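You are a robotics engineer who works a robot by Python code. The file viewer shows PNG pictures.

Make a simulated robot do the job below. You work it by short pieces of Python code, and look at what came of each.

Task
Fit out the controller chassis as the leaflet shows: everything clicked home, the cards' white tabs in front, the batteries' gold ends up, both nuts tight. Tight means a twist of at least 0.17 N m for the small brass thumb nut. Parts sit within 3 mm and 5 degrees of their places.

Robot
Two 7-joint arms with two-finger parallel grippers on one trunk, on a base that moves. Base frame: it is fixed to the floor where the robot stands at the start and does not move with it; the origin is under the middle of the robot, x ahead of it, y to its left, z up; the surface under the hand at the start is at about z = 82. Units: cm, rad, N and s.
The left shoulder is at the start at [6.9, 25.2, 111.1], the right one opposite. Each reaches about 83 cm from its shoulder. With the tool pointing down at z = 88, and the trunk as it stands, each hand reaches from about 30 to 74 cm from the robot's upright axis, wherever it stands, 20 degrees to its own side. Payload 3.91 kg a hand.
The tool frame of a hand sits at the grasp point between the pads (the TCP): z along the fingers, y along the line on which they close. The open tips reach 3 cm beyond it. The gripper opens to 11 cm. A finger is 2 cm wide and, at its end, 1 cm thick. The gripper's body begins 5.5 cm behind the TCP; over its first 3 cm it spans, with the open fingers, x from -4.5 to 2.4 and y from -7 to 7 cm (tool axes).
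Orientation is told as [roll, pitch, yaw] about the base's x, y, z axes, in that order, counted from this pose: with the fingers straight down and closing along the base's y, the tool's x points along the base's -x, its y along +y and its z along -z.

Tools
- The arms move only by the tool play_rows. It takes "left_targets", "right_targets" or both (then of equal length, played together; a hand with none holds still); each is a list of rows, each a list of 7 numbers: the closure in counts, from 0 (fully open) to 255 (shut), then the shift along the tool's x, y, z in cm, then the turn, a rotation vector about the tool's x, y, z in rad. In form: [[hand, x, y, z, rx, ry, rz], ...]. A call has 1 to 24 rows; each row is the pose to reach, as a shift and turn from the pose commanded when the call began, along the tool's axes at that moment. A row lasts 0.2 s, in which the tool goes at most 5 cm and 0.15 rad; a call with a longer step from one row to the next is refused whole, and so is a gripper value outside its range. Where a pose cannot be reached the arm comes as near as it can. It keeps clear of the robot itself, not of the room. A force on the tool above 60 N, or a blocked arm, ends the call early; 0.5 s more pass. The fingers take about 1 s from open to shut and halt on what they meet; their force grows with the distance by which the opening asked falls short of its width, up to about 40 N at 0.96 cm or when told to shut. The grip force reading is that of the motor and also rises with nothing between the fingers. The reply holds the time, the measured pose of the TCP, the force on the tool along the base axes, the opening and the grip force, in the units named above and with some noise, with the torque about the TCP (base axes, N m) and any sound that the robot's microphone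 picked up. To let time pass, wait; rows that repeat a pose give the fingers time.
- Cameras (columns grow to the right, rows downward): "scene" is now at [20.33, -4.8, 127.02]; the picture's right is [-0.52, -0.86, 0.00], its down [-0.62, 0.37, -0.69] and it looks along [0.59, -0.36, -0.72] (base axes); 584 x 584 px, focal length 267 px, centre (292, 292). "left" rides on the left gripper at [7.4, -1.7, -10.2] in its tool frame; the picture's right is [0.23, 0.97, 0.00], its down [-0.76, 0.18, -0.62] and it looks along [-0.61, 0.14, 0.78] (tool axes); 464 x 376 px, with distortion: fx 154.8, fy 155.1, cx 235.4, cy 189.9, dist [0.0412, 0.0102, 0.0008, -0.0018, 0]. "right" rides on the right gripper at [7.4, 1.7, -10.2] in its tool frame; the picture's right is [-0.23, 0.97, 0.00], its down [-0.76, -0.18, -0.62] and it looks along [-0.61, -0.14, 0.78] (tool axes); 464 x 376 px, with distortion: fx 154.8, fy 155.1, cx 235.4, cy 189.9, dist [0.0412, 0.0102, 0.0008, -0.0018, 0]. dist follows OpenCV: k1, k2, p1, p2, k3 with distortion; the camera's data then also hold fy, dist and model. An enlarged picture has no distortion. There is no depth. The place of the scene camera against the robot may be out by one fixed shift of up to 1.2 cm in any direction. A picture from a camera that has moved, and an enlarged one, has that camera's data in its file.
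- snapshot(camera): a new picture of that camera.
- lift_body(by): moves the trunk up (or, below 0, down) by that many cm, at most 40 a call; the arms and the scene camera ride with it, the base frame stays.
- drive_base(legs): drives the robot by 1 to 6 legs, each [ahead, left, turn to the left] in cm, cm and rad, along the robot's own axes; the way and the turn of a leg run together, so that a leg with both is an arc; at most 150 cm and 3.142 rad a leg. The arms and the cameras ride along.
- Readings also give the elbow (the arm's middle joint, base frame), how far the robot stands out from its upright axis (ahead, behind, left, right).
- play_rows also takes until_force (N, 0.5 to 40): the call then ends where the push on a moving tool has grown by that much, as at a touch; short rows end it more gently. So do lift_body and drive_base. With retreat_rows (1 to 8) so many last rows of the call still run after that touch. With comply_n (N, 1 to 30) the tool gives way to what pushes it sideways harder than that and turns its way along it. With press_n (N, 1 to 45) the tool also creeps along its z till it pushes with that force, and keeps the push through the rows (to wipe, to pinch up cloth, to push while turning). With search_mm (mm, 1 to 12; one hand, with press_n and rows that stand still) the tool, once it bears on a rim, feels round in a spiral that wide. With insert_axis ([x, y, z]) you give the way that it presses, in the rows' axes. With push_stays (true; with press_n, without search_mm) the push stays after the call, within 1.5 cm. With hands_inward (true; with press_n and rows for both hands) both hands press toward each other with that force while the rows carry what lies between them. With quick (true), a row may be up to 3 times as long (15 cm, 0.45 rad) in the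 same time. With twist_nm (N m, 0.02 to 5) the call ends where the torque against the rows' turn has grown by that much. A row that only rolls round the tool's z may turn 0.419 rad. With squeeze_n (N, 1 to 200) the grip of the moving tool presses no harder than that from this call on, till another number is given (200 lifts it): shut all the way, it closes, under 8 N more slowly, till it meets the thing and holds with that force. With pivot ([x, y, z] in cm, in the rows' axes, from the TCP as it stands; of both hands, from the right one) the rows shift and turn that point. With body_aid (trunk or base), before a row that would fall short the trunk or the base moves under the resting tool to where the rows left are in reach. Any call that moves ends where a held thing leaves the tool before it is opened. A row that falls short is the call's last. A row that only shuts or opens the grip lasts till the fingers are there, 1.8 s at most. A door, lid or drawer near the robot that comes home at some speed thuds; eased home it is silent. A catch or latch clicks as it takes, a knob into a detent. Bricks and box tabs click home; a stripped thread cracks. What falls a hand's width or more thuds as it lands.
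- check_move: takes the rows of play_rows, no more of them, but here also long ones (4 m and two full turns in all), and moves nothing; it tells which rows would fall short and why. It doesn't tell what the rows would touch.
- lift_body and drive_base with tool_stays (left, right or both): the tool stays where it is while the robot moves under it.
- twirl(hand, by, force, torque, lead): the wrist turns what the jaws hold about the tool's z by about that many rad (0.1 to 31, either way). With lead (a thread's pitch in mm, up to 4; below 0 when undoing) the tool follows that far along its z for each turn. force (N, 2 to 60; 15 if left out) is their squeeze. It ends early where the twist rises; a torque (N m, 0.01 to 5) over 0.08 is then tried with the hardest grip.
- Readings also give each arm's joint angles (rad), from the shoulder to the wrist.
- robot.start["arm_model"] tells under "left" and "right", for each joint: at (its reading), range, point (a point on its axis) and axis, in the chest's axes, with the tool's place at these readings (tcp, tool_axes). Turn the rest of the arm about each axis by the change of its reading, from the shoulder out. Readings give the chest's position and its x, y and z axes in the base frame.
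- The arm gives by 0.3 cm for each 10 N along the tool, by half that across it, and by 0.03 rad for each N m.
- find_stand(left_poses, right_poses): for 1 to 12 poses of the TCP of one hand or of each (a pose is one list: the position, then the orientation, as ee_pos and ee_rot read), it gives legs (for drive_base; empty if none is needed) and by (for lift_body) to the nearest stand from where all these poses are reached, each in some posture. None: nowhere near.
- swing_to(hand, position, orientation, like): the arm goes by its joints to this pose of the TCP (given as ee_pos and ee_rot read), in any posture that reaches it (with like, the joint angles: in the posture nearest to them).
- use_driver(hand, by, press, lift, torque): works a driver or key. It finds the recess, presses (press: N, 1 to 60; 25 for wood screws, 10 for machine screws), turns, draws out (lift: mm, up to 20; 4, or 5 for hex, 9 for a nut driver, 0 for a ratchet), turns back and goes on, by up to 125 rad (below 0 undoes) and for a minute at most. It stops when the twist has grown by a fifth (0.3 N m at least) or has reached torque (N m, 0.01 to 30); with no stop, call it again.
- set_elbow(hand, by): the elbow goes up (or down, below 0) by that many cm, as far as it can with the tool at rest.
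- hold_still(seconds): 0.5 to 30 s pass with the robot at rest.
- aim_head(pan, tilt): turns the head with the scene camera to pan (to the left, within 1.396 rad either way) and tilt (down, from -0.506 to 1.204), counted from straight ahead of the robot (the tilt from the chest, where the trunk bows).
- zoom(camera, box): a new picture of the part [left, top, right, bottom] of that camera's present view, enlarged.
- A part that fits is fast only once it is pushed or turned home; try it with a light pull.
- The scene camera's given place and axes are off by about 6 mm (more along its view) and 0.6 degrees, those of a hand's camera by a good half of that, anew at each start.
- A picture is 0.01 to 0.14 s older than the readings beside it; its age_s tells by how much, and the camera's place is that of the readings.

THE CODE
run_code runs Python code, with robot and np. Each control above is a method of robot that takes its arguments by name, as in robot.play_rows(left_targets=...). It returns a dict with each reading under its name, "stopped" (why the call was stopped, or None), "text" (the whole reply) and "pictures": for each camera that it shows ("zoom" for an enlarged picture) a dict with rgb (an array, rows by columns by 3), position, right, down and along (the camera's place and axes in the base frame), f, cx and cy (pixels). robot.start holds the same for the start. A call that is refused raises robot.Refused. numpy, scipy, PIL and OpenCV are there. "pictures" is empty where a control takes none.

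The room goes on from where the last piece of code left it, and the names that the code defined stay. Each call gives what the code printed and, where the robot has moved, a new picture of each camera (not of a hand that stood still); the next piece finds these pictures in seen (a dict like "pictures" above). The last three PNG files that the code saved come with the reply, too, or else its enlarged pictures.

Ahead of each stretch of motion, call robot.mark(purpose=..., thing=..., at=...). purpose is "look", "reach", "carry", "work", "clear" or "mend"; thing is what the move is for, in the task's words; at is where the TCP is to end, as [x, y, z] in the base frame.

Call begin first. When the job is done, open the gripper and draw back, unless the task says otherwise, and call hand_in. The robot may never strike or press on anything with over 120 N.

Request:
begin()

```text
The code runs in /workdir/runs/start0.
time_s: 0.0
left_ee_pos: [43.29, -0.52, 120.93]
left_ee_rot: [0.0, -0.001, 0.001]
left_contact_force: [-0.1, 0.3, 0.3]
left_moment: [-0.01, -0.01, 0.02]
left_gripper_width: 11.0
left_grip_force: 0.1
left_joint angles: [2.505, 0.113, -1.22, 1.389, 1.957, -2.011, 1.44]
left_elbow: [36.71, 26.4, 125.93]
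right_ee_pos: [31.6, -37.29, 111.99]
right_ee_rot: [0.0, 0.0, -0.002]
right_contact_force: [0.4, -0.7, 0.7]
right_moment: [0.0, -0.03, 0.01]
right_gripper_width: 11.01
right_grip_force: 0.0
right_joint angles: [0.585, 1.895, 0.463, 2.217, 2.166, -1.773, 0.773]
right_elbow: [8.62, -56.33, 122.81]
trunk travel left (down, up): [-37.5, 13.9]
robot x, y, heading: [0.03, -0.28, 0.0]
stands out: [48.0, 30.0, 33.4, 64.1]
chest position: [5.07, 0.06, 112.1]
chest axes: [[0.8749, 0.0, -0.4843], [0.0, 1.0, 0.0], [0.4843, 0.0, 0.8749]]
head pan, tilt: [-0.545, 0.805]
at 0 s; pictures: scene, right, left
```

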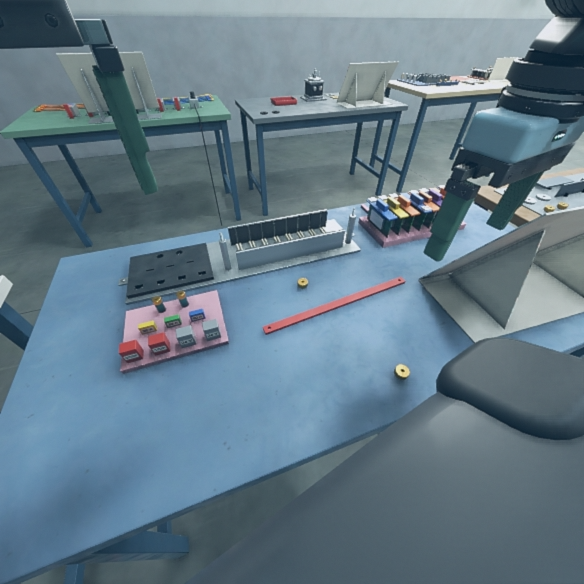

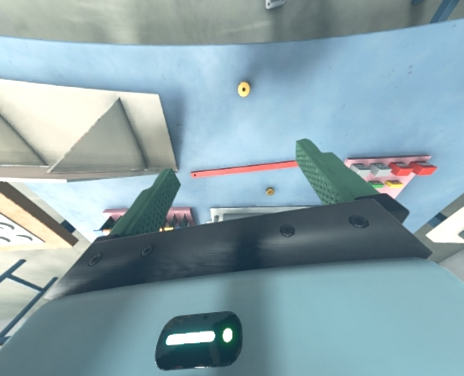

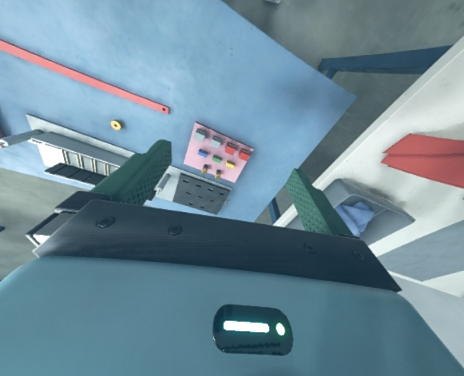

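```python
import numpy as np, cv2
from PIL import Image
print(robot.start.keys())
print(robot.start['arm_model'])
for k,v in robot.start['pictures'].items():
    print(k,{a:b for a,b in v.items() if a!='rgb'})
def save(p,name,scale=1):
    im=Image.fromarray(np.asarray(p['rgb'] if isinstance(p,dict) else p).astype(np.uint8))
    if scale!=1: im=im.resize((int(im.width*scale),int(im.height*scale)),Image.LANCZOS)
    im.save(name)
def zoom(cam,box,name=None):
    r=robot.zoom(camera=cam,box=box); p=r['pictures']['zoom']
    if name: save(p,name)
    return p
z1=zoom('scene',[110,265,240,395],'z1.png')
z2=zoom('scene',[210,170,370,330],'z2.png')
z3=zoom('scene',[350,160,470,280],'z3.png')
print({a:b for a,b in z1.items() if a!='rgb'}, z1['rgb'].shape)
```

```text
dict_keys(['stopped', 'text', 'time_s', 'left_ee_pos', 'left_ee_rot', 'left_contact_force', 'left_moment', 'left_gripper_width', 'left_grip_force', 'left_joint angles', 'left_elbow', 'right_ee_pos', 'right_ee_rot', 'right_contact_force', 'right_moment', 'right_gripper_width', 'right_grip_force', 'right_joint angles', 'right_elbow', 'trunk travel left (down, up)', 'robot x, y, heading', 'stands out', 'chest position', 'chest axes', 'head pan, tilt', 'pictures', 'arm_model'])
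{'left': {'at': [2.50455, 0.11414, -1.22086, 1.38841, 1.95686, -2.0101, 1.43937], 'range': [[-1.15192, 2.96706], [-0.40143, 2.56563], [-2.56563, 2.56563], [0.03491, 2.51327], [-2.86234, 2.86234], [-2.00713, 2.00713], [-3.00197, 3.00197]], 'point': [[2.0, 18.2, 0.0], [2.0, 25.2, 0.0], [7.9, 26.34, 7.97], [21.03, 26.19, 27.45], [21.89, 18.22, 33.87], [19.78, -0.52, 42.86], [22.44, -0.52, 38.04]], 'axis': [[0.0, -1.0, 0.0], [-0.8039, 0.0, 0.5948], [-0.5909, -0.1139, -0.7987], [0.7784, -0.3406, -0.5273], [0.1013, 0.8971, -0.43], [-0.8671, -0.1323, -0.4803], [-0.4846, -0.0001, 0.8748]], 'slides': [False, False, False, False, False, False, False], 'tcp': [28.98, -0.52, 26.24], 'tool_axes': [[-0.8748, -0.0012, -0.4846], [-0.0011, 1.0, -0.0005], [0.4846, 0.0001, -0.8748]]}, 'right': {'at': [0.58469, 1.8956, 0.46181, 2.21657, 2.1663, -1.77308, 0.7737], 'range': [[-1.15192, 2.96706], [-0.40143, 2.56563], [-2.56563, 2.56563], [0.03491, 2.51327], [-2.86234, 2.86234], [-2.00713, 2.00713], [-3.00197, 3.00197]], 'point': [[2.0, -18.2, 0.0], [2.0, -25.2, 0.0], [0.24, -34.66, 2.66], [-2.32, -56.31, 11.4], [3.26, -51.6, 18.63], [14.04, -37.32, 29.4], [16.71, -37.32, 24.59]], 'axis': [[0.0, -1.0, 0.0], [-0.8339, 0.0, -0.5519], [-0.1762, -0.9477, 0.2662], [-0.8398, 0.2857, 0.4616], [0.5162, 0.6839, 0.5157], [0.6105, -0.716, 0.3386], [0.4848, -0.0003, -0.8746]], 'slides': [False, False, False, False, False, False, False], 'tcp': [23.25, -37.32, 12.78], 'tool_axes': [[-0.8746, 0.0011, -0.4848], [0.0011, 1.0, 0.0003], [0.4848, -0.0003, -0.8746]]}}
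scene {'position': array([ 20.33,  -4.8 , 127.02]), 'right': array([-0.5176, -0.8556,  0.    ]), 'down': array([-0.617 ,  0.3733, -0.6928]), 'along': array([ 0.5928, -0.3586, -0.7211]), 'f': 267.3, 'cx': 292.0, 'cy': 292.0, 'age_s': 0.107}
right {'position': array([ 24.21, -35.6 , 122.18]), 'right': array([0.2279, 0.9737, 0.003 ]), 'down': array([ 0.7611, -0.1799,  0.6232]), 'along': array([ 0.6074, -0.1398, -0.7821]), 'f': 154.8, 'cx': 235.4, 'cy': 189.9, 'fy': 155.1, 'dist': array([ 0.0412,  0.0102,  0.0008, -0.0018,  0.    ]), 'model': 'radial', 'age_s': 0.082}
left {'position': array([ 35.91,  -2.4 , 130.95]), 'right': array([-2.278e-01,  9.737e-01, -2.000e-04]), 'down': array([0.7617, 0.1784, 0.6228]), 'along': array([ 0.6066,  0.1417, -0.7824]), 'f': 154.8, 'cx': 235.4, 'cy': 189.9, 'fy': 155.1, 'dist': array([ 0.0412,  0.0102,  0.0008, -0.0018,  0.    ]), 'model': 'radial', 'age_s': 0.085}
{'position': array([ 20.33,  -4.8 , 127.02]), 'right': array([-0.5176, -0.8556,  0.    ]), 'down': array([-0.617 ,  0.3733, -0.6928]), 'along': array([ 0.5928, -0.3586, -0.7211]), 'f': 1200.6, 'cx': 817.6, 'cy': 121.3, 'age_s': 0.107} (584, 584, 3)
at 0 s; pictures: z1.png, z2.png, z3.png
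```

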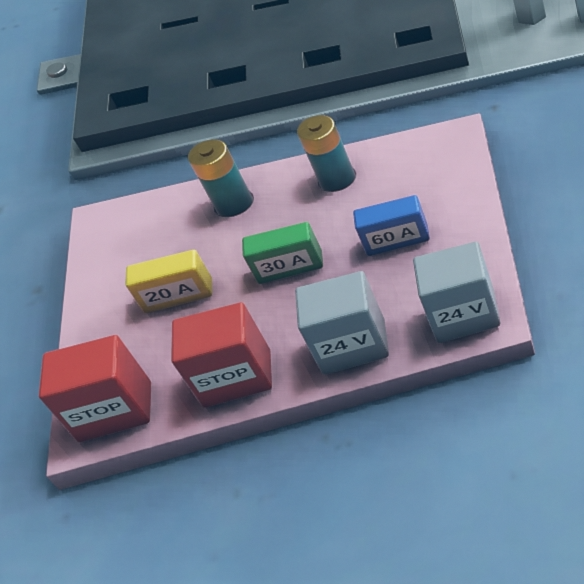

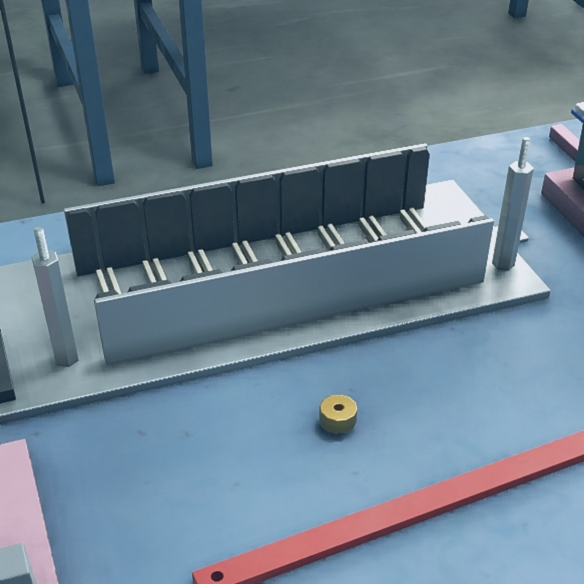

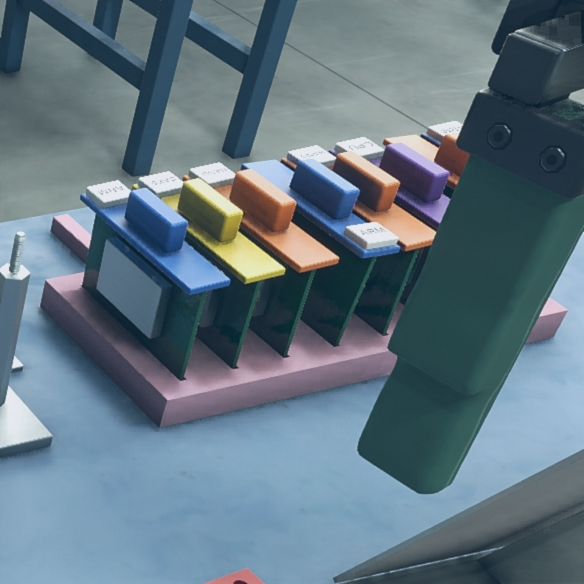

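```python
def ray(p,u,v):
    if 'dist' in p and p.get('dist') is not None and np.any(np.array(p['dist'])!=0):
        K=np.array([[p['f'],0,p['cx']],[0,p.get('fy',p['f']),p['cy']],[0,0,1.]])
        q=cv2.undistortPointsIter(np.array([[[u,v]]],float),K,np.array(p['dist'],float),None,None,(3,100,1e-9))[0,0]
        x,y=q
    else:
        x=(u-p['cx'])/p['f']; y=(v-p['cy'])/p.get('fy',p['f'])
    d=np.array(p['right'])*x+np.array(p['down'])*y+np.array(p['along'])
    return np.array(p['position'],float),d/np.linalg.norm(d)
def onz(p,u,v,z=82.):
    o,d=ray(p,u,v); t=(z-o[2])/d[2]; return o+t*d
def proj(p,X):
    X=np.atleast_2d(np.array(X,float))-np.array(p['position'])
    c=np.stack([X@p['right'],X@p['down'],X@p['along']],1)
    if 'dist' in p and p.get('dist') is not None:
        K=np.array([[p['f'],0,p['cx']],[0,p.get('fy',p['f']),p['cy']],[0,0,1.]])
        return cv2.projectPoints(c,np.zeros(3),np.zeros(3),K,np.array(p['dist'],float))[0][:,0]
    return np.stack([p['f']*c[:,0]/c[:,2]+p['cx'],p.get('fy',p['f'])*c[:,1]/c[:,2]+p['cy']],1)
def tri(obs):
    A=np.zeros((3,3));b=np.zeros(3)
    for p,u,v in obs:
        o,d=ray(p,u,v); M=np.eye(3)-np.outer(d,d); A+=M; b+=M@o
    X=np.linalg.solve(A,b)
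    return X,[float(np.linalg.norm(np.cross(X-ray(p,u,v)[0],ray(p,u,v)[1]))) for p,u,v in obs]
np.set_printoptions(precision=2,suppress=True,linewidth=160)
S0=robot.start['pictures']['scene'];R0=robot.start['pictures']['right'];L0=robot.start['pictures']['left']
for n,(u,v) in dict(tabBL=(62,258),tabFront1=(0,583),tabFront2=(400,422),nut1=(303,284),nut2=(402,372),barL=(267,329),barR=(401,281),trayFL=(121,372),trayFR=(229,343),chFL=(126,303),chFR=(360,250),stand1=(419,280),stand2=(470,340),stand3=(583,315),rackFL=(383,247)).items():
    print(n,onz(S0,u,v))
print(tri([(S0,402,371),(R0,243.5,89),]))
print(tri([(S0,303,283),(R0,270,191),(L0,117,125)]))
z4=zoom('scene',[400,160,584,344],'z1.png')
z5=zoom('right',[0,50,200,250],'z2.png')
z6=zoom('scene',[110,220,240,350],'z3.png')
```

```text
tabBL [99.75 18.68 82.  ]
tabFront1 [35.18 25.18 82.  ]
tabFront2 [ 23.89 -27.04  82.  ]
nut1 [ 58.25 -30.83  82.  ]
nut2 [ 29.79 -33.84  82.  ]
barL [ 50.96 -17.3   82.  ]
barR [ 46.79 -51.79  82.  ]
trayFL [56.18  9.77 82.  ]
trayFR [51.83 -9.32 82.  ]
chFL [73.71  6.5  82.  ]
chFR [ 61.37 -51.49  82.  ]
stand1 [ 44.77 -55.81  82.  ]
stand2 [ 27.64 -50.66  82.  ]
stand3 [ 18.96 -77.34  82.  ]
rackFL [ 59.09 -57.88  82.  ]
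(array([ 29.46, -34.6 ,  81.14]), [0.6496564210832177, 0.6496564210832246])
(array([ 57.68, -31.54,  83.  ]), [1.0085974178366799, 0.21166221246116965, 0.828157309063165])
at 0 s; pictures: z1.png, z2.png, z3.png
```

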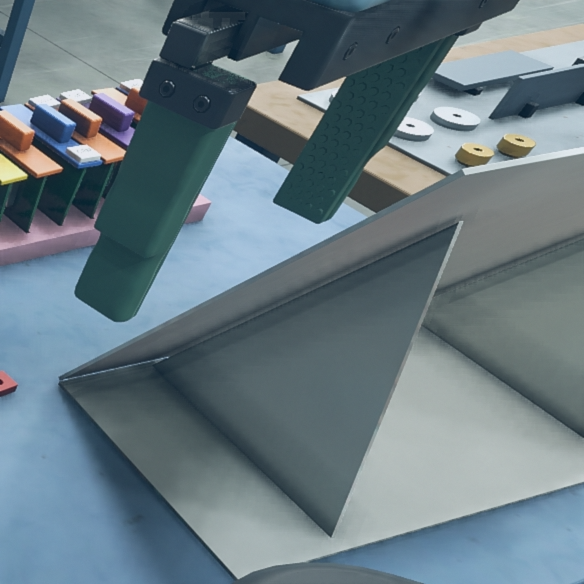

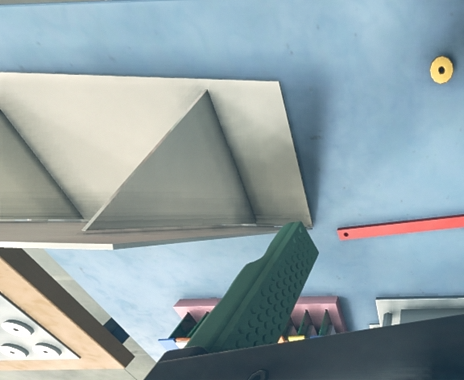

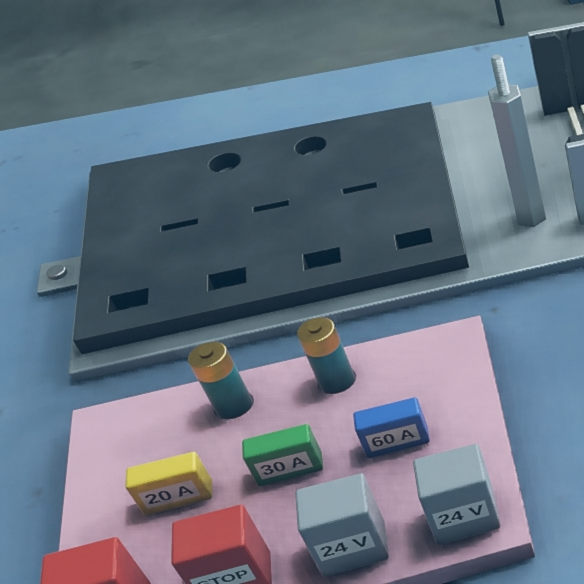

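```python
print(tri([(z4,463,170),(z5,113,248)]))
print(tri([(z4,461,222),(z5,84,231)]))
print(tri([(z4,60,380),(z5,312,229)]))
print(tri([(z4,333,536),(z5,207,90)]))
print(onz(z5,312,229),onz(z5,279,81),onz(z5,0,72), onz(R0,0,79))
print(robot.start['text'])
save(R0,'z1.png',2);save(L0,'z2.png',2);save(S0,'z3.png',2)
```

```text
(array([ 31.97, -60.07, 104.58]), [0.5392094199749452, 0.5392094199749554])
(array([ 32.56, -70.46,  97.71]), [0.6027174591539094, 0.6027174591539])
(array([ 47.05, -60.72,  77.68]), [0.12941780477327075, 0.12941780477328194])
(array([ 25.25, -63.39,  78.83]), [0.7381533041933912, 0.7381533041933954])
[ 44.71 -58.26  82.  ] [ 25.59 -52.94  82.  ] [ 17.66 -82.93  82.  ] [ 18.28 -80.69  82.  ]
time_s: 0.0
left_ee_pos: [43.29, -0.52, 120.93]
left_ee_rot: [0.0, -0.001, 0.001]
left_contact_force: [-0.1, 0.3, 0.3]
left_moment: [-0.01, -0.01, 0.02]
left_gripper_width: 11.0
left_grip_force: 0.1
left_joint angles: [2.505, 0.113, -1.22, 1.389, 1.957, -2.011, 1.44]
left_elbow: [36.71, 26.4, 125.93]
right_ee_pos: [31.6, -37.29, 111.99]
right_ee_rot: [0.0, 0.0, -0.002]
right_contact_force: [0.4, -0.7, 0.7]
right_moment: [0.0, -0.03, 0.01]
right_gripper_width: 11.01
right_grip_force: 0.0
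right_joint angles: [0.585, 1.895, 0.463, 2.217, 2.166, -1.773, 0.773]
right_elbow: [8.62, -56.33, 122.81]
trunk travel left (down, up): [-37.5, 13.9]
robot x, y, heading: [0.03, -0.28, 0.0]
stands out: [48.0, 30.0, 33.4, 64.1]
chest position: [5.07, 0.06, 112.1]
chest axes: [[0.8749, 0.0, -0.4843], [0.0, 1.0, 0.0], [0.4843, 0.0, 0.8749]]
head pan, tilt: [-0.545, 0.805]
at 0 s; pictures: z1.png, z2.png, z3.png
```

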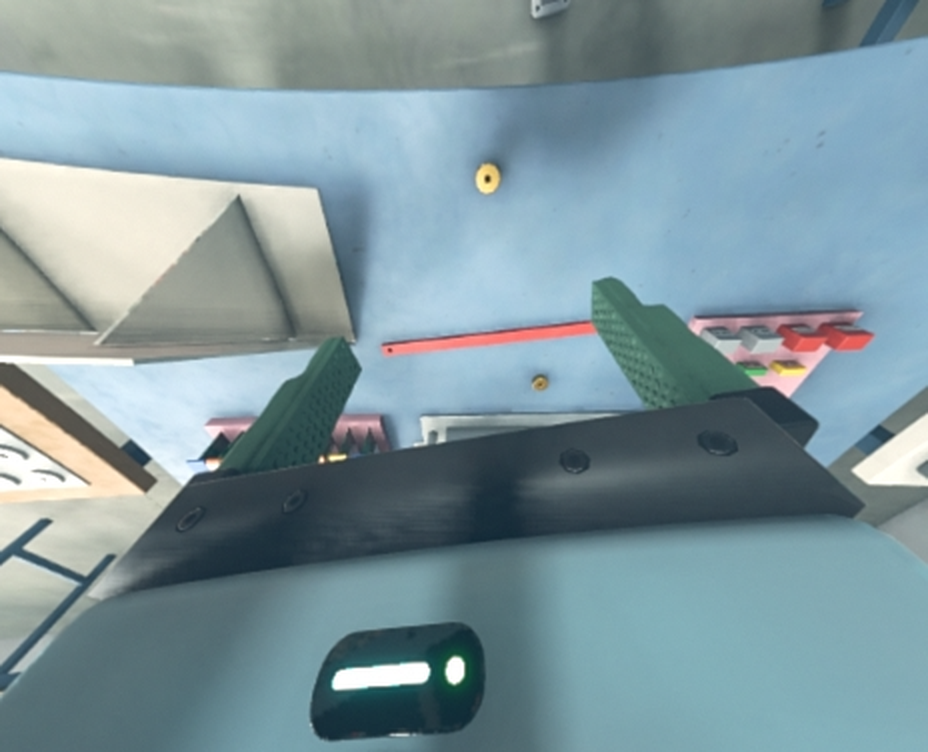

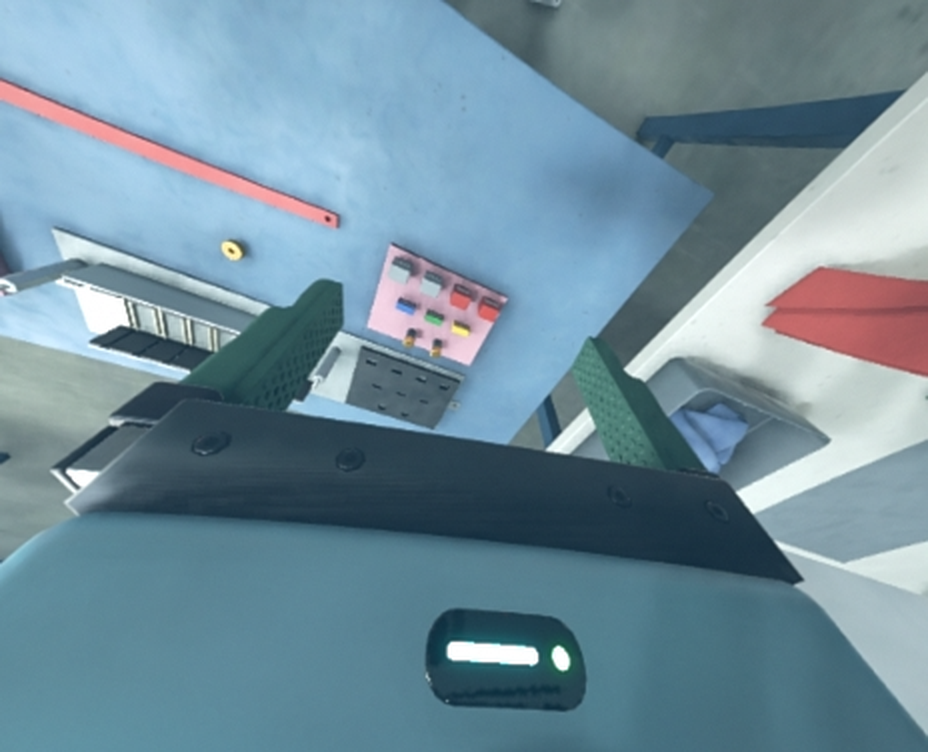

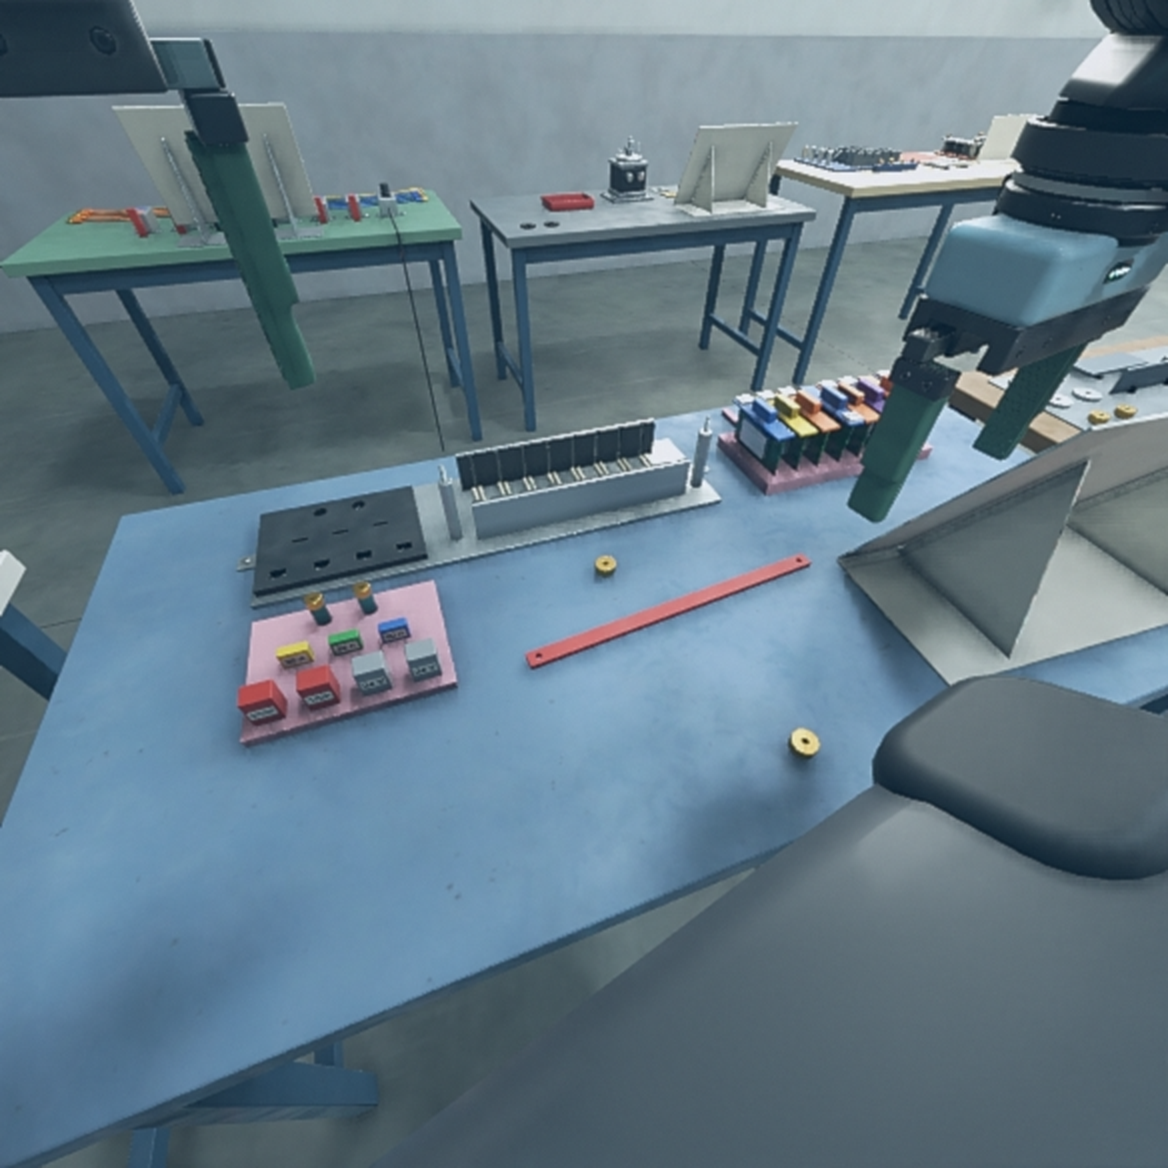

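```python
za=zoom('right',[200,0,400,162],'z1.png')
zb=zoom('left',[200,0,400,162],'z2.png')
print(onz(R0,274,4,0),onz(L0,272,1,0),tri([(R0,274,4),(L0,272,1)]))
for uv in [(232,0),(400,0),(464,0),(100,0)]: print(onz(R0,*uv,0),onz(R0,*uv,25))
yaw=-0.21
Lp=[[82,-5,88,0,0,yaw],[76,3,88,0,0,yaw],[58,6,86,0,0,yaw],[54,-6,86,0,0,yaw]]
Rp=[[63,-62,92,0,0,yaw],[58,-82,92,0,0,yaw],[74,-22,92,0,0,yaw],[68,-48,92,0,0,yaw],[49,-35,84,0,0,yaw]]
r=robot.find_stand(left_poses=Lp,right_poses=Rp);print(r['text'])
r=robot.find_stand(left_poses=Lp);print(r['text'])
r=robot.find_stand(right_poses=Rp);print(r['text'])
```

```text
[  8.29 -11.56   0.  ] [ 8.6  11.28  0.  ] (array([ -16.16,   21.86, -145.56]), [7.0884908109781035, 7.088490810978104])
[  2.28 -31.65   0.  ] [  6.77 -32.45  25.  ]
[23.73 46.47  0.  ] [23.83 29.68 25.  ]
[32.85 73.38  0.  ] [31.09 51.08 25.  ]
[ -9.92 -94.12   0.  ] [ -2.94 -82.14  25.  ]
legs: [[22.5, -22.5, 0.0]]
by: 10.0
legs: [[15.0, -7.5, 0.0], [0.0, 0.0, -0.524]]
by: 0.0
legs: [[22.5, -15.0, 0.0], [0.0, 0.0, 0.262]]
by: 10.0
at 0 s; pictures: scene, z1.png, z2.png
```

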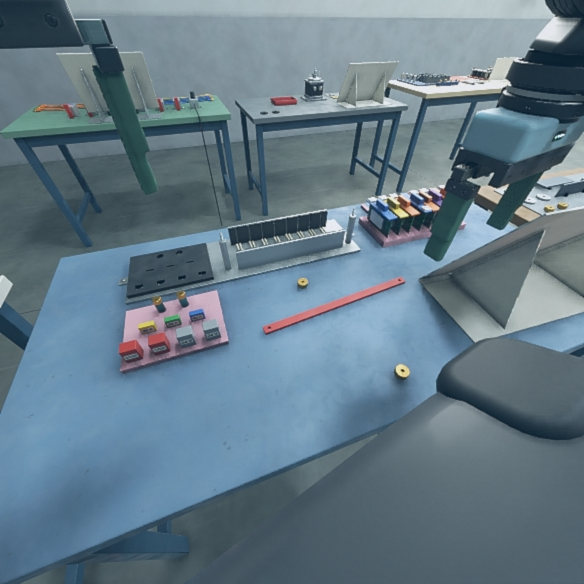

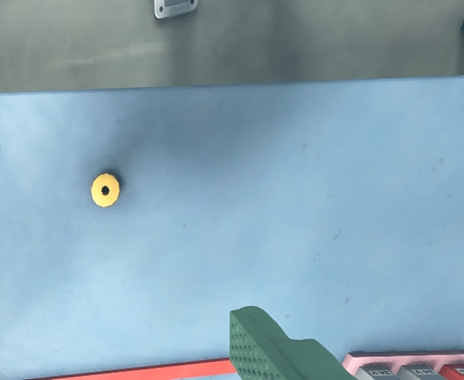

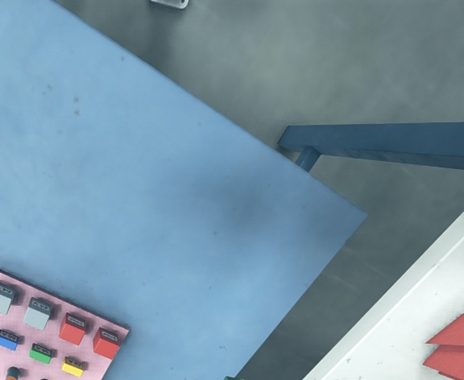

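```python
from scipy.spatial.transform import Rotation as Rot
from scipy.optimize import least_squares
AM=robot.start['arm_model']
RD=np.diag([-1.,1,-1])
def R_of(rpy): return Rot.from_euler('xyz',rpy).as_matrix()@RD
def rpy_of(R): return Rot.from_matrix(R@RD.T).as_euler('xyz')
state=dict(robot.start)
def upd(r):
    for k,v in r.items():
        if k not in('pictures',): state[k]=v
    return r
def chest(st=None):
    st=st or state
    return np.array(st['chest position'],float),np.array(st['chest axes'],float).T
def fk(hand,q,ch=None):
    m=AM[hand]; R=np.eye(3); t=np.zeros(3); pts=[]
    for i in range(7):
        p=np.array(m['point'][i]); a=np.array(m['axis'][i]); a=a/np.linalg.norm(a)
        pts.append(R@p+t)
        Ri=Rot.from_rotvec(a*(q[i]-m['at'][i])).as_matrix()
        t=R@(p-Ri@p)+t; R=R@Ri
    c,C=ch or chest()
    P=C@(R@np.array(m['tcp'])+t)+c
    return P,C@R@np.array(m['tool_axes']).T,np.array([C@p+c for p in pts])
for h in('left','right'):
    P,Rm,pts=fk(h,state[h+'_joint angles']);print(P,rpy_of(Rm),pts[3])
def pose(hand): return np.array(state[hand+'_ee_pos'],float),R_of(state[hand+'_ee_rot'])
def ik(hand,P,Rm,q0,ch=None,w=0.3):
    rg=np.array(AM[hand]['range'])
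    q0=np.clip(q0,rg[:,0]+1e-3,rg[:,1]-1e-3)
    def f(q):
        p,r,_=fk(hand,q,ch)
        return np.r_[p-P,30*Rot.from_matrix(r@Rm.T).as_rotvec(),w*(q-q0)]
    s=least_squares(f,q0,bounds=(rg[:,0],rg[:,1]))
    return s.x,np.linalg.norm(s.fun[:6])
def row_to(hand,P,Rm,g,frm=None):
    p0,R0_=frm or pose(hand)
    return [int(g)]+list(R0_.T@(np.array(P)-p0))+list(Rot.from_matrix(R0_.T@Rm).as_rotvec())
CAM={'left':(np.array([7.4,-1.7,-10.2]),np.array([[0.2278,0.9737,0],[-0.7617,0.1784,-0.6228],[-0.6066,0.1417,0.7824]])),
     'right':(np.array([7.4,1.7,-10.2]),np.array([[-0.2278,0.9737,0],[-0.7617,-0.1784,-0.6228],[-0.6066,-0.1417,0.7824]]))}
def camat(hand,P,Rm):
    t,A=CAM[hand]; B=(Rm@A.T).T
    return dict(position=P+Rm@t,right=B[0],down=B[1],along=B[2],f=154.8,fy=155.1,cx=235.4,cy=189.9,dist=R0['dist'])
wd=np.array([-0.26,-0.966,0]); 
LF=np.array([[45,-57,82],np.array([45,-57,82])+40*wd,np.array([32,-60,104.6])+40*wd,[32,-60,104.6]])
q0=np.array(state['right_joint angles'])
for P,rpy in [([50,-55,112],[0,0.3,-1.57]),([50,-55,112],[0.4,0,-1.57]),([50,-55,112],[-0.4,0,-1.57]),([50,-55,112],[0.4,0,-1.9]),([50,-55,112],[0.4,-0.3,-1.9]),([50,-55,112],[0,-0.3,-2.6]),([50,-55,112],[0,-0.4,-2.3])]:
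    Rm=R_of(rpy);q,e=ik('right',np.array(P),Rm,q0)
    c=camat('right',np.array(P),Rm)
    print(rpy,'z',Rm[:,2],'e %.2f'%e,q,fk('right',q)[2][3],'cam',c['position'],proj(c,LF).round().tolist())
```

```text
[ 43.07  -0.49 121.04] [ 0. -0. -0.] [ 36.76  26.21 125.95]
[ 31.6  -37.25 112.04] [-0. -0.  0.] [  8.56 -56.26 123.18]
[0, 0.3, -1.57] z [-0.    0.3  -0.96] e 0.01 [-0.09  2.21  0.42  1.    2.45 -1.69  1.36] [ 20.81 -51.15 126.77] cam [ 51.7  -50.94 123.93] [[227.0, 157.0], [224.0, 268.0], [159.0, 370.0], [129.0, 221.0]]
[0.4, 0, -1.57] z [ 0.39  0.   -0.92] e 0.00 [ 0.33  1.98  0.32  1.54  1.93 -1.3   1.67] [ 12.14 -55.29 124.52] cam [ 47.59 -47.6  122.06] [[169.0, 138.0], [192.0, 249.0], [159.0, 359.0], [76.0, 253.0]]
[-0.4, 0, -1.57] z [-0.39 -0.   -0.92] e 0.02 [-0.32  2.45  0.39  0.78  2.29 -1.97  1.3 ] [ 28.15 -45.4  126.97] cam [ 55.53 -47.6  120.73] [[267.0, 109.0], [252.0, 214.0], [200.0, 262.0], [169.0, 175.0]]
[0.4, 0, -1.9] z [ 0.37 -0.13 -0.92] e 0.01 [ 0.33  2.03  0.3   1.6   1.84 -1.29  2.07] [ 12.41 -54.61 125.86] cam [ 50.12 -47.22 122.06] [[176.0, 143.0], [229.0, 235.0], [226.0, 325.0], [133.0, 263.0]]
[0.4, -0.3, -1.9] z [ 0.28 -0.38 -0.88] e 0.01 [ 0.24  2.11  0.35  1.67  1.62 -1.38  2.15] [ 14.3  -53.15 127.74] cam [ 50.97 -44.72 119.42] [[154.0, 100.0], [212.0, 200.0], [209.0, 272.0], [124.0, 237.0]]
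[0, -0.3, -2.6] z [-0.25 -0.15 -0.96] e 0.01 [-0.12  2.48  0.2   1.06  2.29 -1.69  2.43] [ 24.73 -45.17 130.98] cam [ 59.52 -51.26 119.56] [[228.0, 88.0], [328.0, 157.0], [333.0, 236.0], [229.0, 210.0]]
[0, -0.4, -2.3] z [-0.26 -0.29 -0.92] e 0.01 [-0.1   2.48  0.23  1.15  2.15 -1.68  2.22] [ 24.44 -44.98 131.43] cam [ 58.46 -48.09 118.51] [[215.0, 70.0], [290.0, 162.0], [282.0, 230.0], [200.0, 201.0]]
at 0 s; pictures: none, as the robot has not moved
```

```python
n=np.array([0.853,-0.23,0.47]);cen=LF.mean(0)
res=[]
for P in ([48,-58,114],[50,-54,114],[46,-62,114]):
  for yw in (-2.0,-2.4,-2.8):
    for ro,pi in ((0,-0.5),(0,-0.7),(0.25,-0.55),(-0.2,-0.5)):
        rpy=[ro,pi,yw];Rm=R_of(rpy);q,e=ik('right',np.array(P),Rm,np.array([-0.1,2.4,0.23,1.15,2.15,-1.68,2.22]))
        c=camat('right',np.array(P),Rm);uv=proj(c,LF);d=c['position']-cen
        if e<0.1: print(P,rpy,q,'obl %.0f dist %.0f'%(np.degrees(np.arccos(d@n/np.linalg.norm(d))),np.linalg.norm(d)),uv.round().astype(int).tolist())
```

```text
[48, -58, 114] [0, -0.5, -2.0] [ 0.03  2.43  0.2   1.29  1.95 -1.63  1.97] obl 58 dist 45 [[194, 7], [255, 150], [240, 215], [159, 169]]
[48, -58, 114] [0, -0.7, -2.0] [-0.01  2.51  0.15  1.33  1.87 -1.64  2.03] obl 59 dist 44 [[166, -85], [251, 123], [236, 191], [151, 155]]
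[48, -58, 114] [0.25, -0.55, -2.0] [ 0.2   2.38  0.14  1.54  1.76 -1.45  2.11] obl 62 dist 44 [[143, 1], [224, 151], [219, 218], [130, 182]]
[48, -58, 114] [-0.2, -0.5, -2.0] [-0.13  2.48  0.22  1.06  2.06 -1.81  1.87] obl 56 dist 44 [[229, -7], [280, 147], [255, 211], [179, 159]]
[48, -58, 114] [0, -0.5, -2.4] [-0.11  2.49  0.19  1.06  2.1  -1.78  2.21] obl 53 dist 44 [[200, 17], [298, 133], [290, 207], [196, 177]]
[48, -58, 114] [0, -0.7, -2.4] [-0.18  2.57  0.15  1.04  2.04 -1.84  2.2 ] obl 53 dist 44 [[176, -64], [296, 102], [285, 181], [191, 160]]
[48, -58, 114] [0.25, -0.55, -2.4] [ 0.04  2.49  0.14  1.34  1.92 -1.59  2.35] obl 56 dist 44 [[151, 13], [261, 131], [265, 201], [174, 185]]
[48, -58, 114] [-0.2, -0.5, -2.4] [-0.28  2.51  0.23  0.78  2.2  -1.98  2.09] obl 50 dist 44 [[234, 4], [331, 131], [310, 210], [213, 170]]
[48, -58, 114] [0, -0.5, -2.8] [-0.25  2.51  0.19  0.81  2.25 -1.94  2.44] obl 47 dist 43 [[207, 24], [352, 95], [354, 190], [229, 177]]
[48, -58, 114] [0.25, -0.55, -2.8] [-0.12  2.55  0.12  1.09  2.09 -1.76  2.55] obl 50 dist 44 [[160, 22], [301, 95], [315, 177], [209, 180]]
[50, -54, 114] [0, -0.5, -2.0] [-0.03  2.5   0.25  1.28  2.01 -1.65  2.04] obl 60 dist 48 [[205, 44], [256, 157], [241, 218], [174, 181]]
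[50, -54, 114] [0, -0.7, -2.0] [-0.07  2.57  0.23  1.32  1.9  -1.68  2.09] obl 61 dist 48 [[186, -16], [251, 129], [237, 193], [168, 165]]
[50, -54, 114] [0.25, -0.55, -2.0] [ 0.12  2.45  0.22  1.54  1.8  -1.46  2.18] obl 63 dist 48 [[160, 43], [225, 157], [220, 220], [148, 193]]
[50, -54, 114] [-0.2, -0.5, -2.0] [-0.17  2.55  0.27  1.06  2.11 -1.83  1.94] obl 58 dist 48 [[236, 34], [280, 154], [257, 214], [192, 171]]
[50, -54, 114] [0, -0.5, -2.4] [-0.15  2.55  0.23  1.07  2.16 -1.79  2.28] obl 55 dist 48 [[217, 47], [300, 140], [293, 209], [212, 184]]
[50, -54, 114] [0, -0.7, -2.4] [-0.25  2.57  0.34  1.02  1.98 -1.94  2.29] obl 55 dist 47 [[203, -12], [299, 110], [288, 183], [207, 166]]
[50, -54, 114] [0.25, -0.55, -2.4] [-0.02  2.56  0.19  1.33  1.98 -1.61  2.41] obl 58 dist 48 [[174, 47], [264, 137], [268, 202], [191, 190]]
[50, -54, 114] [-0.2, -0.5, -2.4] [-0.31  2.57  0.28  0.8   2.24 -2.    2.17] obl 52 dist 47 [[249, 36], [333, 139], [314, 213], [228, 178]]
[50, -54, 114] [0, -0.5, -2.8] [-0.28  2.57  0.25  0.82  2.28 -1.96  2.53] obl 49 dist 46 [[229, 43], [358, 103], [360, 192], [247, 181]]
[50, -54, 114] [0.25, -0.55, -2.8] [-0.17  2.57  0.26  1.08  2.07 -1.83  2.63] obl 52 dist 47 [[187, 43], [307, 102], [319, 178], [226, 182]]
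[46, -62, 114] [0, -0.5, -2.0] [ 0.08  2.37  0.13  1.27  1.91 -1.62  1.9 ] obl 57 dist 41 [[178, -52], [255, 143], [238, 213], [139, 153]]
[46, -62, 114] [0, -0.7, -2.0] [ 0.05  2.45  0.08  1.33  1.82 -1.61  1.97] obl 58 dist 40 [[123, -232], [250, 114], [234, 189], [127, 140]]
[46, -62, 114] [0.25, -0.55, -2.0] [ 0.27  2.33  0.06  1.53  1.72 -1.42  2.03] obl 60 dist 41 [[114, -69], [223, 144], [217, 215], [104, 167]]
[46, -62, 114] [-0.2, -0.5, -2.0] [-0.09  2.42  0.17  1.04  2.01 -1.79  1.79] obl 54 dist 41 [[218, -70], [281, 139], [254, 208], [161, 143]]
[46, -62, 114] [0, -0.5, -2.4] [-0.08  2.43  0.14  1.04  2.05 -1.77  2.13] obl 50 dist 41 [[175, -25], [295, 125], [287, 204], [177, 168]]
[46, -62, 114] [0, -0.7, -2.4] [-0.15  2.5   0.1   1.03  1.99 -1.81  2.13] obl 51 dist 40 [[129, -159], [294, 93], [282, 180], [170, 153]]
[46, -62, 114] [0.25, -0.55, -2.4] [ 0.09  2.42  0.07  1.33  1.87 -1.57  2.28] obl 54 dist 41 [[115, -39], [258, 124], [262, 199], [151, 178]]
[46, -62, 114] [-0.2, -0.5, -2.4] [-0.27  2.46  0.19  0.73  2.15 -1.97  1.99] obl 48 dist 40 [[213, -40], [328, 122], [306, 207], [194, 159]]
[46, -62, 114] [0, -0.5, -2.8] [-0.24  2.46  0.16  0.76  2.19 -1.94  2.35] obl 44 dist 40 [[179, 0], [344, 87], [347, 188], [209, 173]]
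[46, -62, 114] [0.25, -0.55, -2.8] [-0.08  2.48  0.08  1.07  2.04 -1.74  2.48] obl 47 dist 40 [[123, -9], [295, 88], [310, 175], [188, 178]]
at 0 s; pictures: none, as the robot has not moved
```

```python
from scipy.spatial.transform import Slerp
def dense_path(wps,blend=4.0):
    # wps: list of (P,R,g); returns dense samples with rounded corners
    Ps=[np.array(w[0],float) for w in wps]; Rs=[w[1] for w in wps]; gs=[w[2] for w in wps]
    S=[]
    for i in range(len(wps)-1):
        rv=Rot.from_matrix(Rs[i].T@Rs[i+1]).as_rotvec()
        for t in np.linspace(0,1,100,endpoint=False):
            S.append([Ps[i]+(Ps[i+1]-Ps[i])*t,Rs[i]@Rot.from_rotvec(rv*t).as_matrix(),gs[i]+(gs[i+1]-gs[i])*t])
    S.append([Ps[-1],Rs[-1],gs[-1]])
    for i in range(1,len(wps)-1):
        l0=np.linalg.norm(Ps[i]-Ps[i-1]);l1=np.linalg.norm(Ps[i+1]-Ps[i])
        if min(l0,l1)<0.05: continue
        b=min(blend,0.45*l0,0.45*l1); k0=int(100*b/l0);k1=int(100*b/l1)
        if k0<1 or k1<1: continue
        A=S[100*i-k0][0].copy();B=Ps[i];C=S[100*i+k1][0].copy()
        for j in range(-k0,k1+1):
            t=0.5+0.5*(j/k0 if j<0 else j/k1)
            S[100*i+j][0]=(1-t)**2*A+2*t*(1-t)*B+t*t*C
    return S
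def sample_path(S,v=4.0,w=0.135,nmin=2,n=None):
    c=[0]
    for a,b in zip(S[:-1],S[1:]):
        c.append(c[-1]+max(np.linalg.norm(a[0]-b[0])/v,np.linalg.norm(Rot.from_matrix(a[1].T@b[1]).as_rotvec())/w,1e-6))
    c=np.array(c);L=c[-1]
    if n is None: n=max(nmin,int(np.ceil(L+1.5)))
    wt=np.ones(n)
    if n>=4: wt[0]=0.5;wt[-1]=0.35;wt[-2]=0.75
    elif n==3: wt[:]=[0.7,1,0.5]
    s=np.cumsum(wt)/wt.sum()*L
    out=[]
    for x in s:
        i=min(np.searchsorted(c,x-1e-9),len(S)-1); i0=max(i-1,0); t=(x-c[i0])/max(c[i]-c[i0],1e-9) if i>i0 else 1
        t=min(max(t,0),1)
        rv=Rot.from_matrix(S[i0][1].T@S[i][1]).as_rotvec()
        out.append((S[i0][0]+(S[i][0]-S[i0][0])*t,S[i0][1]@Rot.from_rotvec(rv*t).as_matrix(),S[i0][2]+(S[i][2]-S[i0][2])*t))
    return out
G={'left':0,'right':0}
def plan(hand,wps,blend=4.0,**kw):
    p0,r0=pose(hand)
    W=[(p0,r0,G[hand])]
    for w in wps: W.append((w[0],W[-1][1] if len(w)<2 or w[1] is None else w[1],W[-1][2] if len(w)<3 or w[2] is None else w[2]))
    return sample_path(dense_path(W,blend),**kw)
def rows_of(hand,pl): return [[float(x) if i else int(round(x)) for i,x in enumerate(row_to(hand,P,Rm,round(g)))] for P,Rm,g in pl]
def brief(r,hands=('left','right')):
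    print('t',r.get('time_s'),'stopped',r.get('stopped'))
    for h in hands:
        if h+'_ee_pos' in r: print(' ',h,r[h+'_ee_pos'],r[h+'_ee_rot'],'F',r[h+'_contact_force'],'M',r[h+'_moment'],'w',r[h+'_gripper_width'],'gf',r[h+'_grip_force'])
    known=('time_s','left_','right_','trunk travel','robot x','stands out','chest','head pan')
    for l in r['text'].split('\n'):
        if not l.startswith(known): print('  |',l)
pl=plan('right',[([48,-56,114.5],R_of([0,-0.45,-2.5]))])
rows=rows_of('right',pl);print(len(rows))
r=robot.check_move(right_targets=rows);print(r['text'])
```

```text
21
every row is in reach
at 0 s; pictures: scene
```

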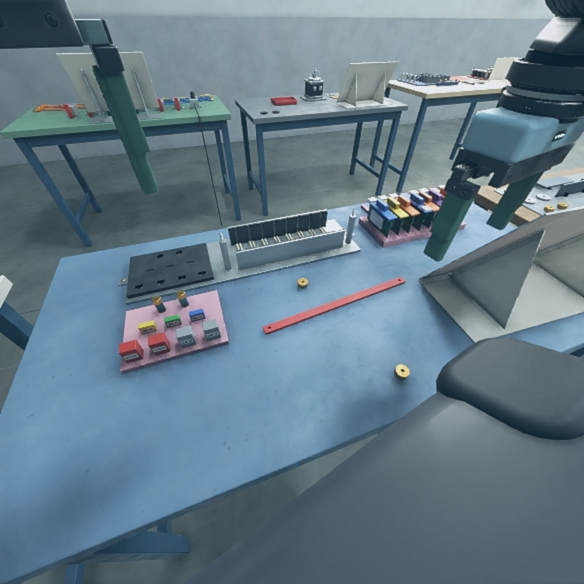

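```python
robot.mark(purpose='look',thing='leaflet',at=[48,-56,114.5])
r=upd(robot.play_rows(right_targets=rows));brief(r)
R1=r['pictures']['right'];S1=r['pictures']['scene']
save(R1,'z1.png',2)
```

```text
t 4.6 stopped None
  left [43.3, -0.55, 120.93] [0.0, -0.001, 0.001] F [-0.3, -0.5, -0.6] M [-0.02, 0.0, -0.01] w 11.0 gf 0.0
  right [48.29, -56.0, 114.48] [0.0, -0.455, -2.497] F [0.4, -0.2, 0.5] M [0.01, 0.02, -0.02] w 11.01 gf 0.1
  | right joints allow a turn about the tool's z of: [0.698, -5.411]
Traceback (most recent call last):
  File "code8", line 3, in <module>
    R1=r['pictures']['right'];S1=r['pictures']['scene']
       ~~~~~~~~~~~~~^^^^^^^^^
KeyError: 'right'
at 5 s; pictures: scene, right
```

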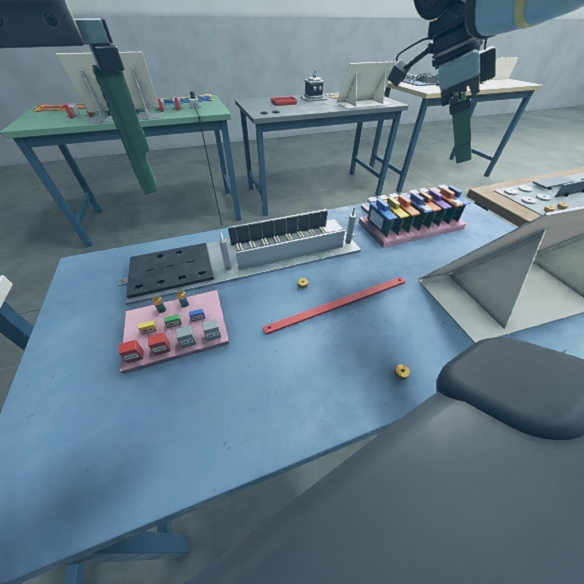

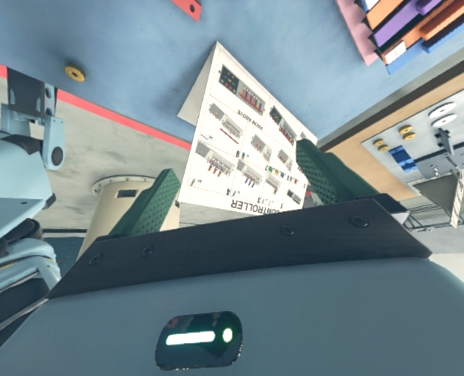

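```python
R1=seen['right'];S1=seen['scene']
def tiles(cam,box,tw=None):
    W,H=(584,584) if cam=='scene' else (464,376)
    tw=tw or W/6; th=tw*H/W
    l,t,r_,b=box; out=[]
    nx=max(1,int(np.ceil((r_-l)/(tw*0.88)))); ny=max(1,int(np.ceil((b-t)/(th*0.88))))
    for y in (np.linspace(t,b-th,ny) if ny>1 else [(t+b-th)/2]):
        for x in (np.linspace(l,r_-tw,nx) if nx>1 else [(l+r_-tw)/2]):
            x=min(max(x,0),W-tw);y=min(max(y,0),H-th)
            out.append(robot.zoom(camera=cam,box=[int(x),int(y),int(x+tw),int(y+th)])['pictures']['zoom'])
    return out
def rectify(ps,O,U,V,w,h,ppc):
    # plane image: O top-left, U right, V down (unit), size cm
    if isinstance(ps,dict): ps=[ps]
    W=int(w*ppc);H=int(h*ppc)
    gx,gy=np.meshgrid((np.arange(W)+.5)/ppc,(np.arange(H)+.5)/ppc)
    X=(np.array(O)+gx[...,None]*np.array(U)+gy[...,None]*np.array(V)).reshape(-1,3)
    acc=np.zeros((H,W,3));ws=np.zeros((H,W))
    for p in ps:
        uv=proj(p,X).reshape(H,W,2).astype(np.float32); im=np.asarray(p['rgb']).astype(np.float32)
        hh,ww=im.shape[:2]
        m=np.clip(np.minimum(np.minimum(uv[...,0],ww-1-uv[...,0]),np.minimum(uv[...,1],hh-1-uv[...,1]))/20,0,1)
        m*=(((X-p['position'])@p['along'])>0).reshape(H,W)
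        acc+=cv2.remap(im,uv[...,0],uv[...,1],cv2.INTER_CUBIC)*m[...,None];ws+=m
    return np.clip(acc/np.maximum(ws,1e-6)[...,None],0,255).astype(np.uint8)
T1=tiles('right',[170,30,330,225])
print(len(T1),{a:b for a,b in T1[0].items() if a!='rgb'})
print(tri([(R1,218,41),(S0,419.5,280)]),tri([(R1,179,202),(S0,546,213.5),(z5,113,248)]),onz(R1,218,41),onz(R1,317,140))
A=onz(R1,218,41,82.2);B=tri([(R1,179,202),(S0,546,213.5),(z5,113,248)])[0]
wd=onz(R1,317,140,82.2)-A;wd/=np.linalg.norm(wd);dn=A-B;dn-=wd*(dn@wd);hh=np.linalg.norm(dn);dn/=hh
print(wd,dn,hh)
im=rectify(T1,A-dn*(hh+1)-wd*1,wd,dn,44,hh+2,32);save(im,'z1.png')
save(R1,'z2.png',2)
```

```text
12 {'position': array([ 57.97, -50.82, 120.37]), 'right': array([ 0.42, -0.9 ,  0.1 ]), 'down': array([-0.44, -0.11,  0.89]), 'along': array([-0.79, -0.42, -0.44]), 'f': 956.2, 'cx': 392.8, 'cy': 955.1, 'age_s': 0.106}
(array([ 44.93, -57.52,  81.09]), [0.5496258511957354, 0.5496258511957479]) (array([ 30.25, -53.75, 108.36]), [0.5438466280069149, 1.2798652270354443, 0.8113405797910147]) [ 44.79 -57.74  82.  ] [  33.03 -100.02   82.  ]
[-0.27 -0.96  0.  ] [ 0.48 -0.13 -0.87] 30.221814585079837
at 5 s; pictures: z1.png, z2.png
```

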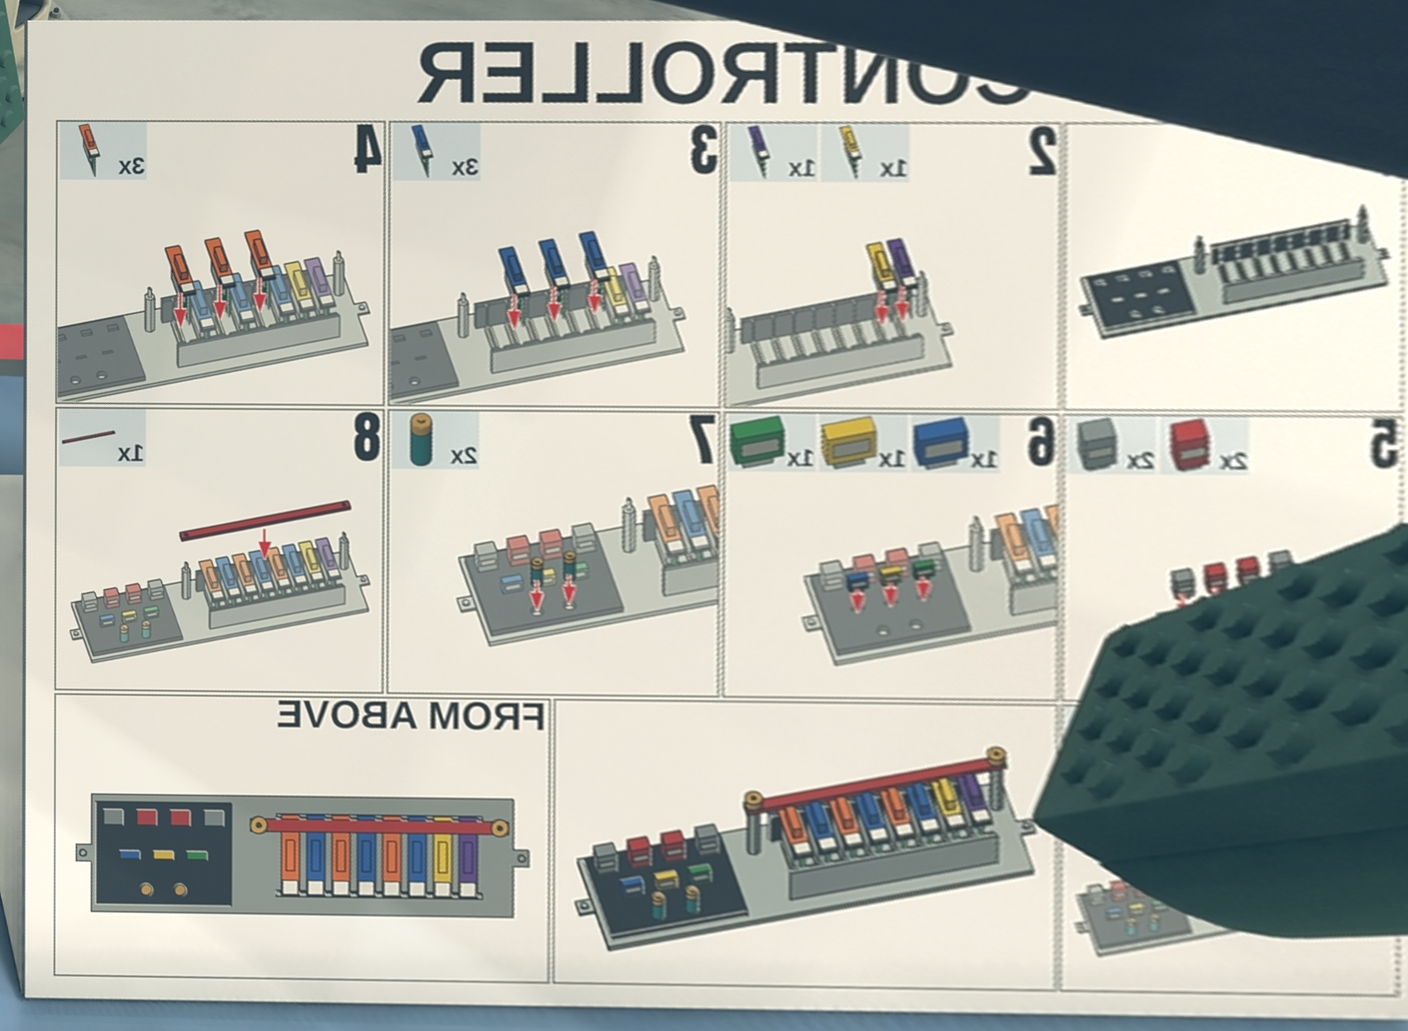

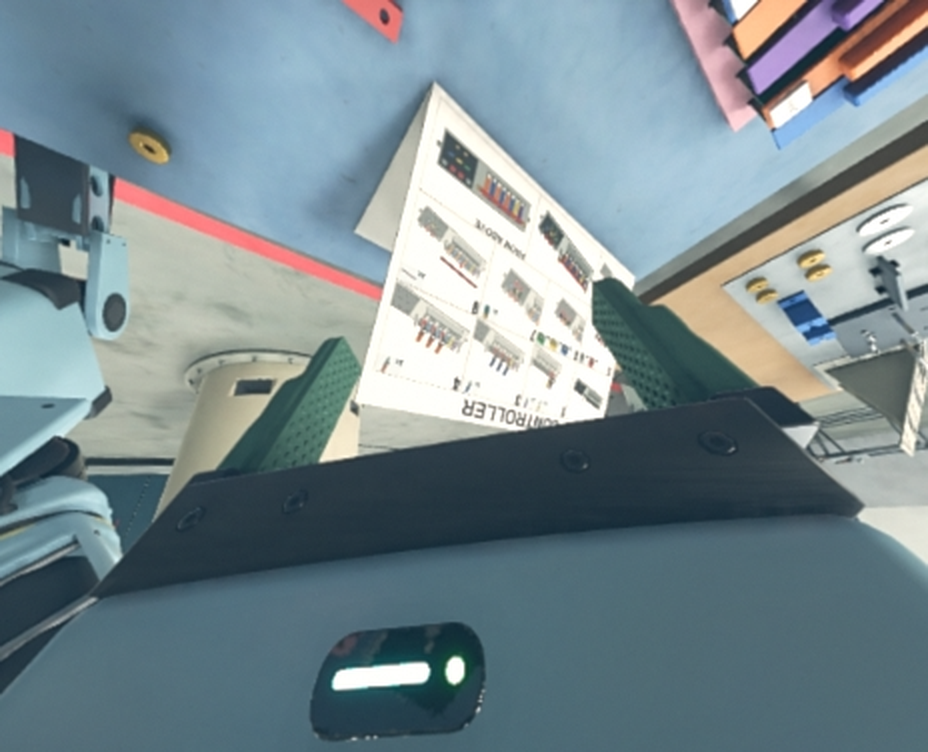

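```python
O=A-dn*(hh+1)+wd*45
save(rectify(T1,O,-wd,dn,46,hh+2,32),'z1.png')
save(rectify(T1,A-dn*10+wd*33,-wd,dn,33,10,50),'z2.png')
z7=zoom('scene',[360,165,470,275],'z3.png')
```

```text
at 5 s; pictures: z1.png, z2.png, z3.png
```

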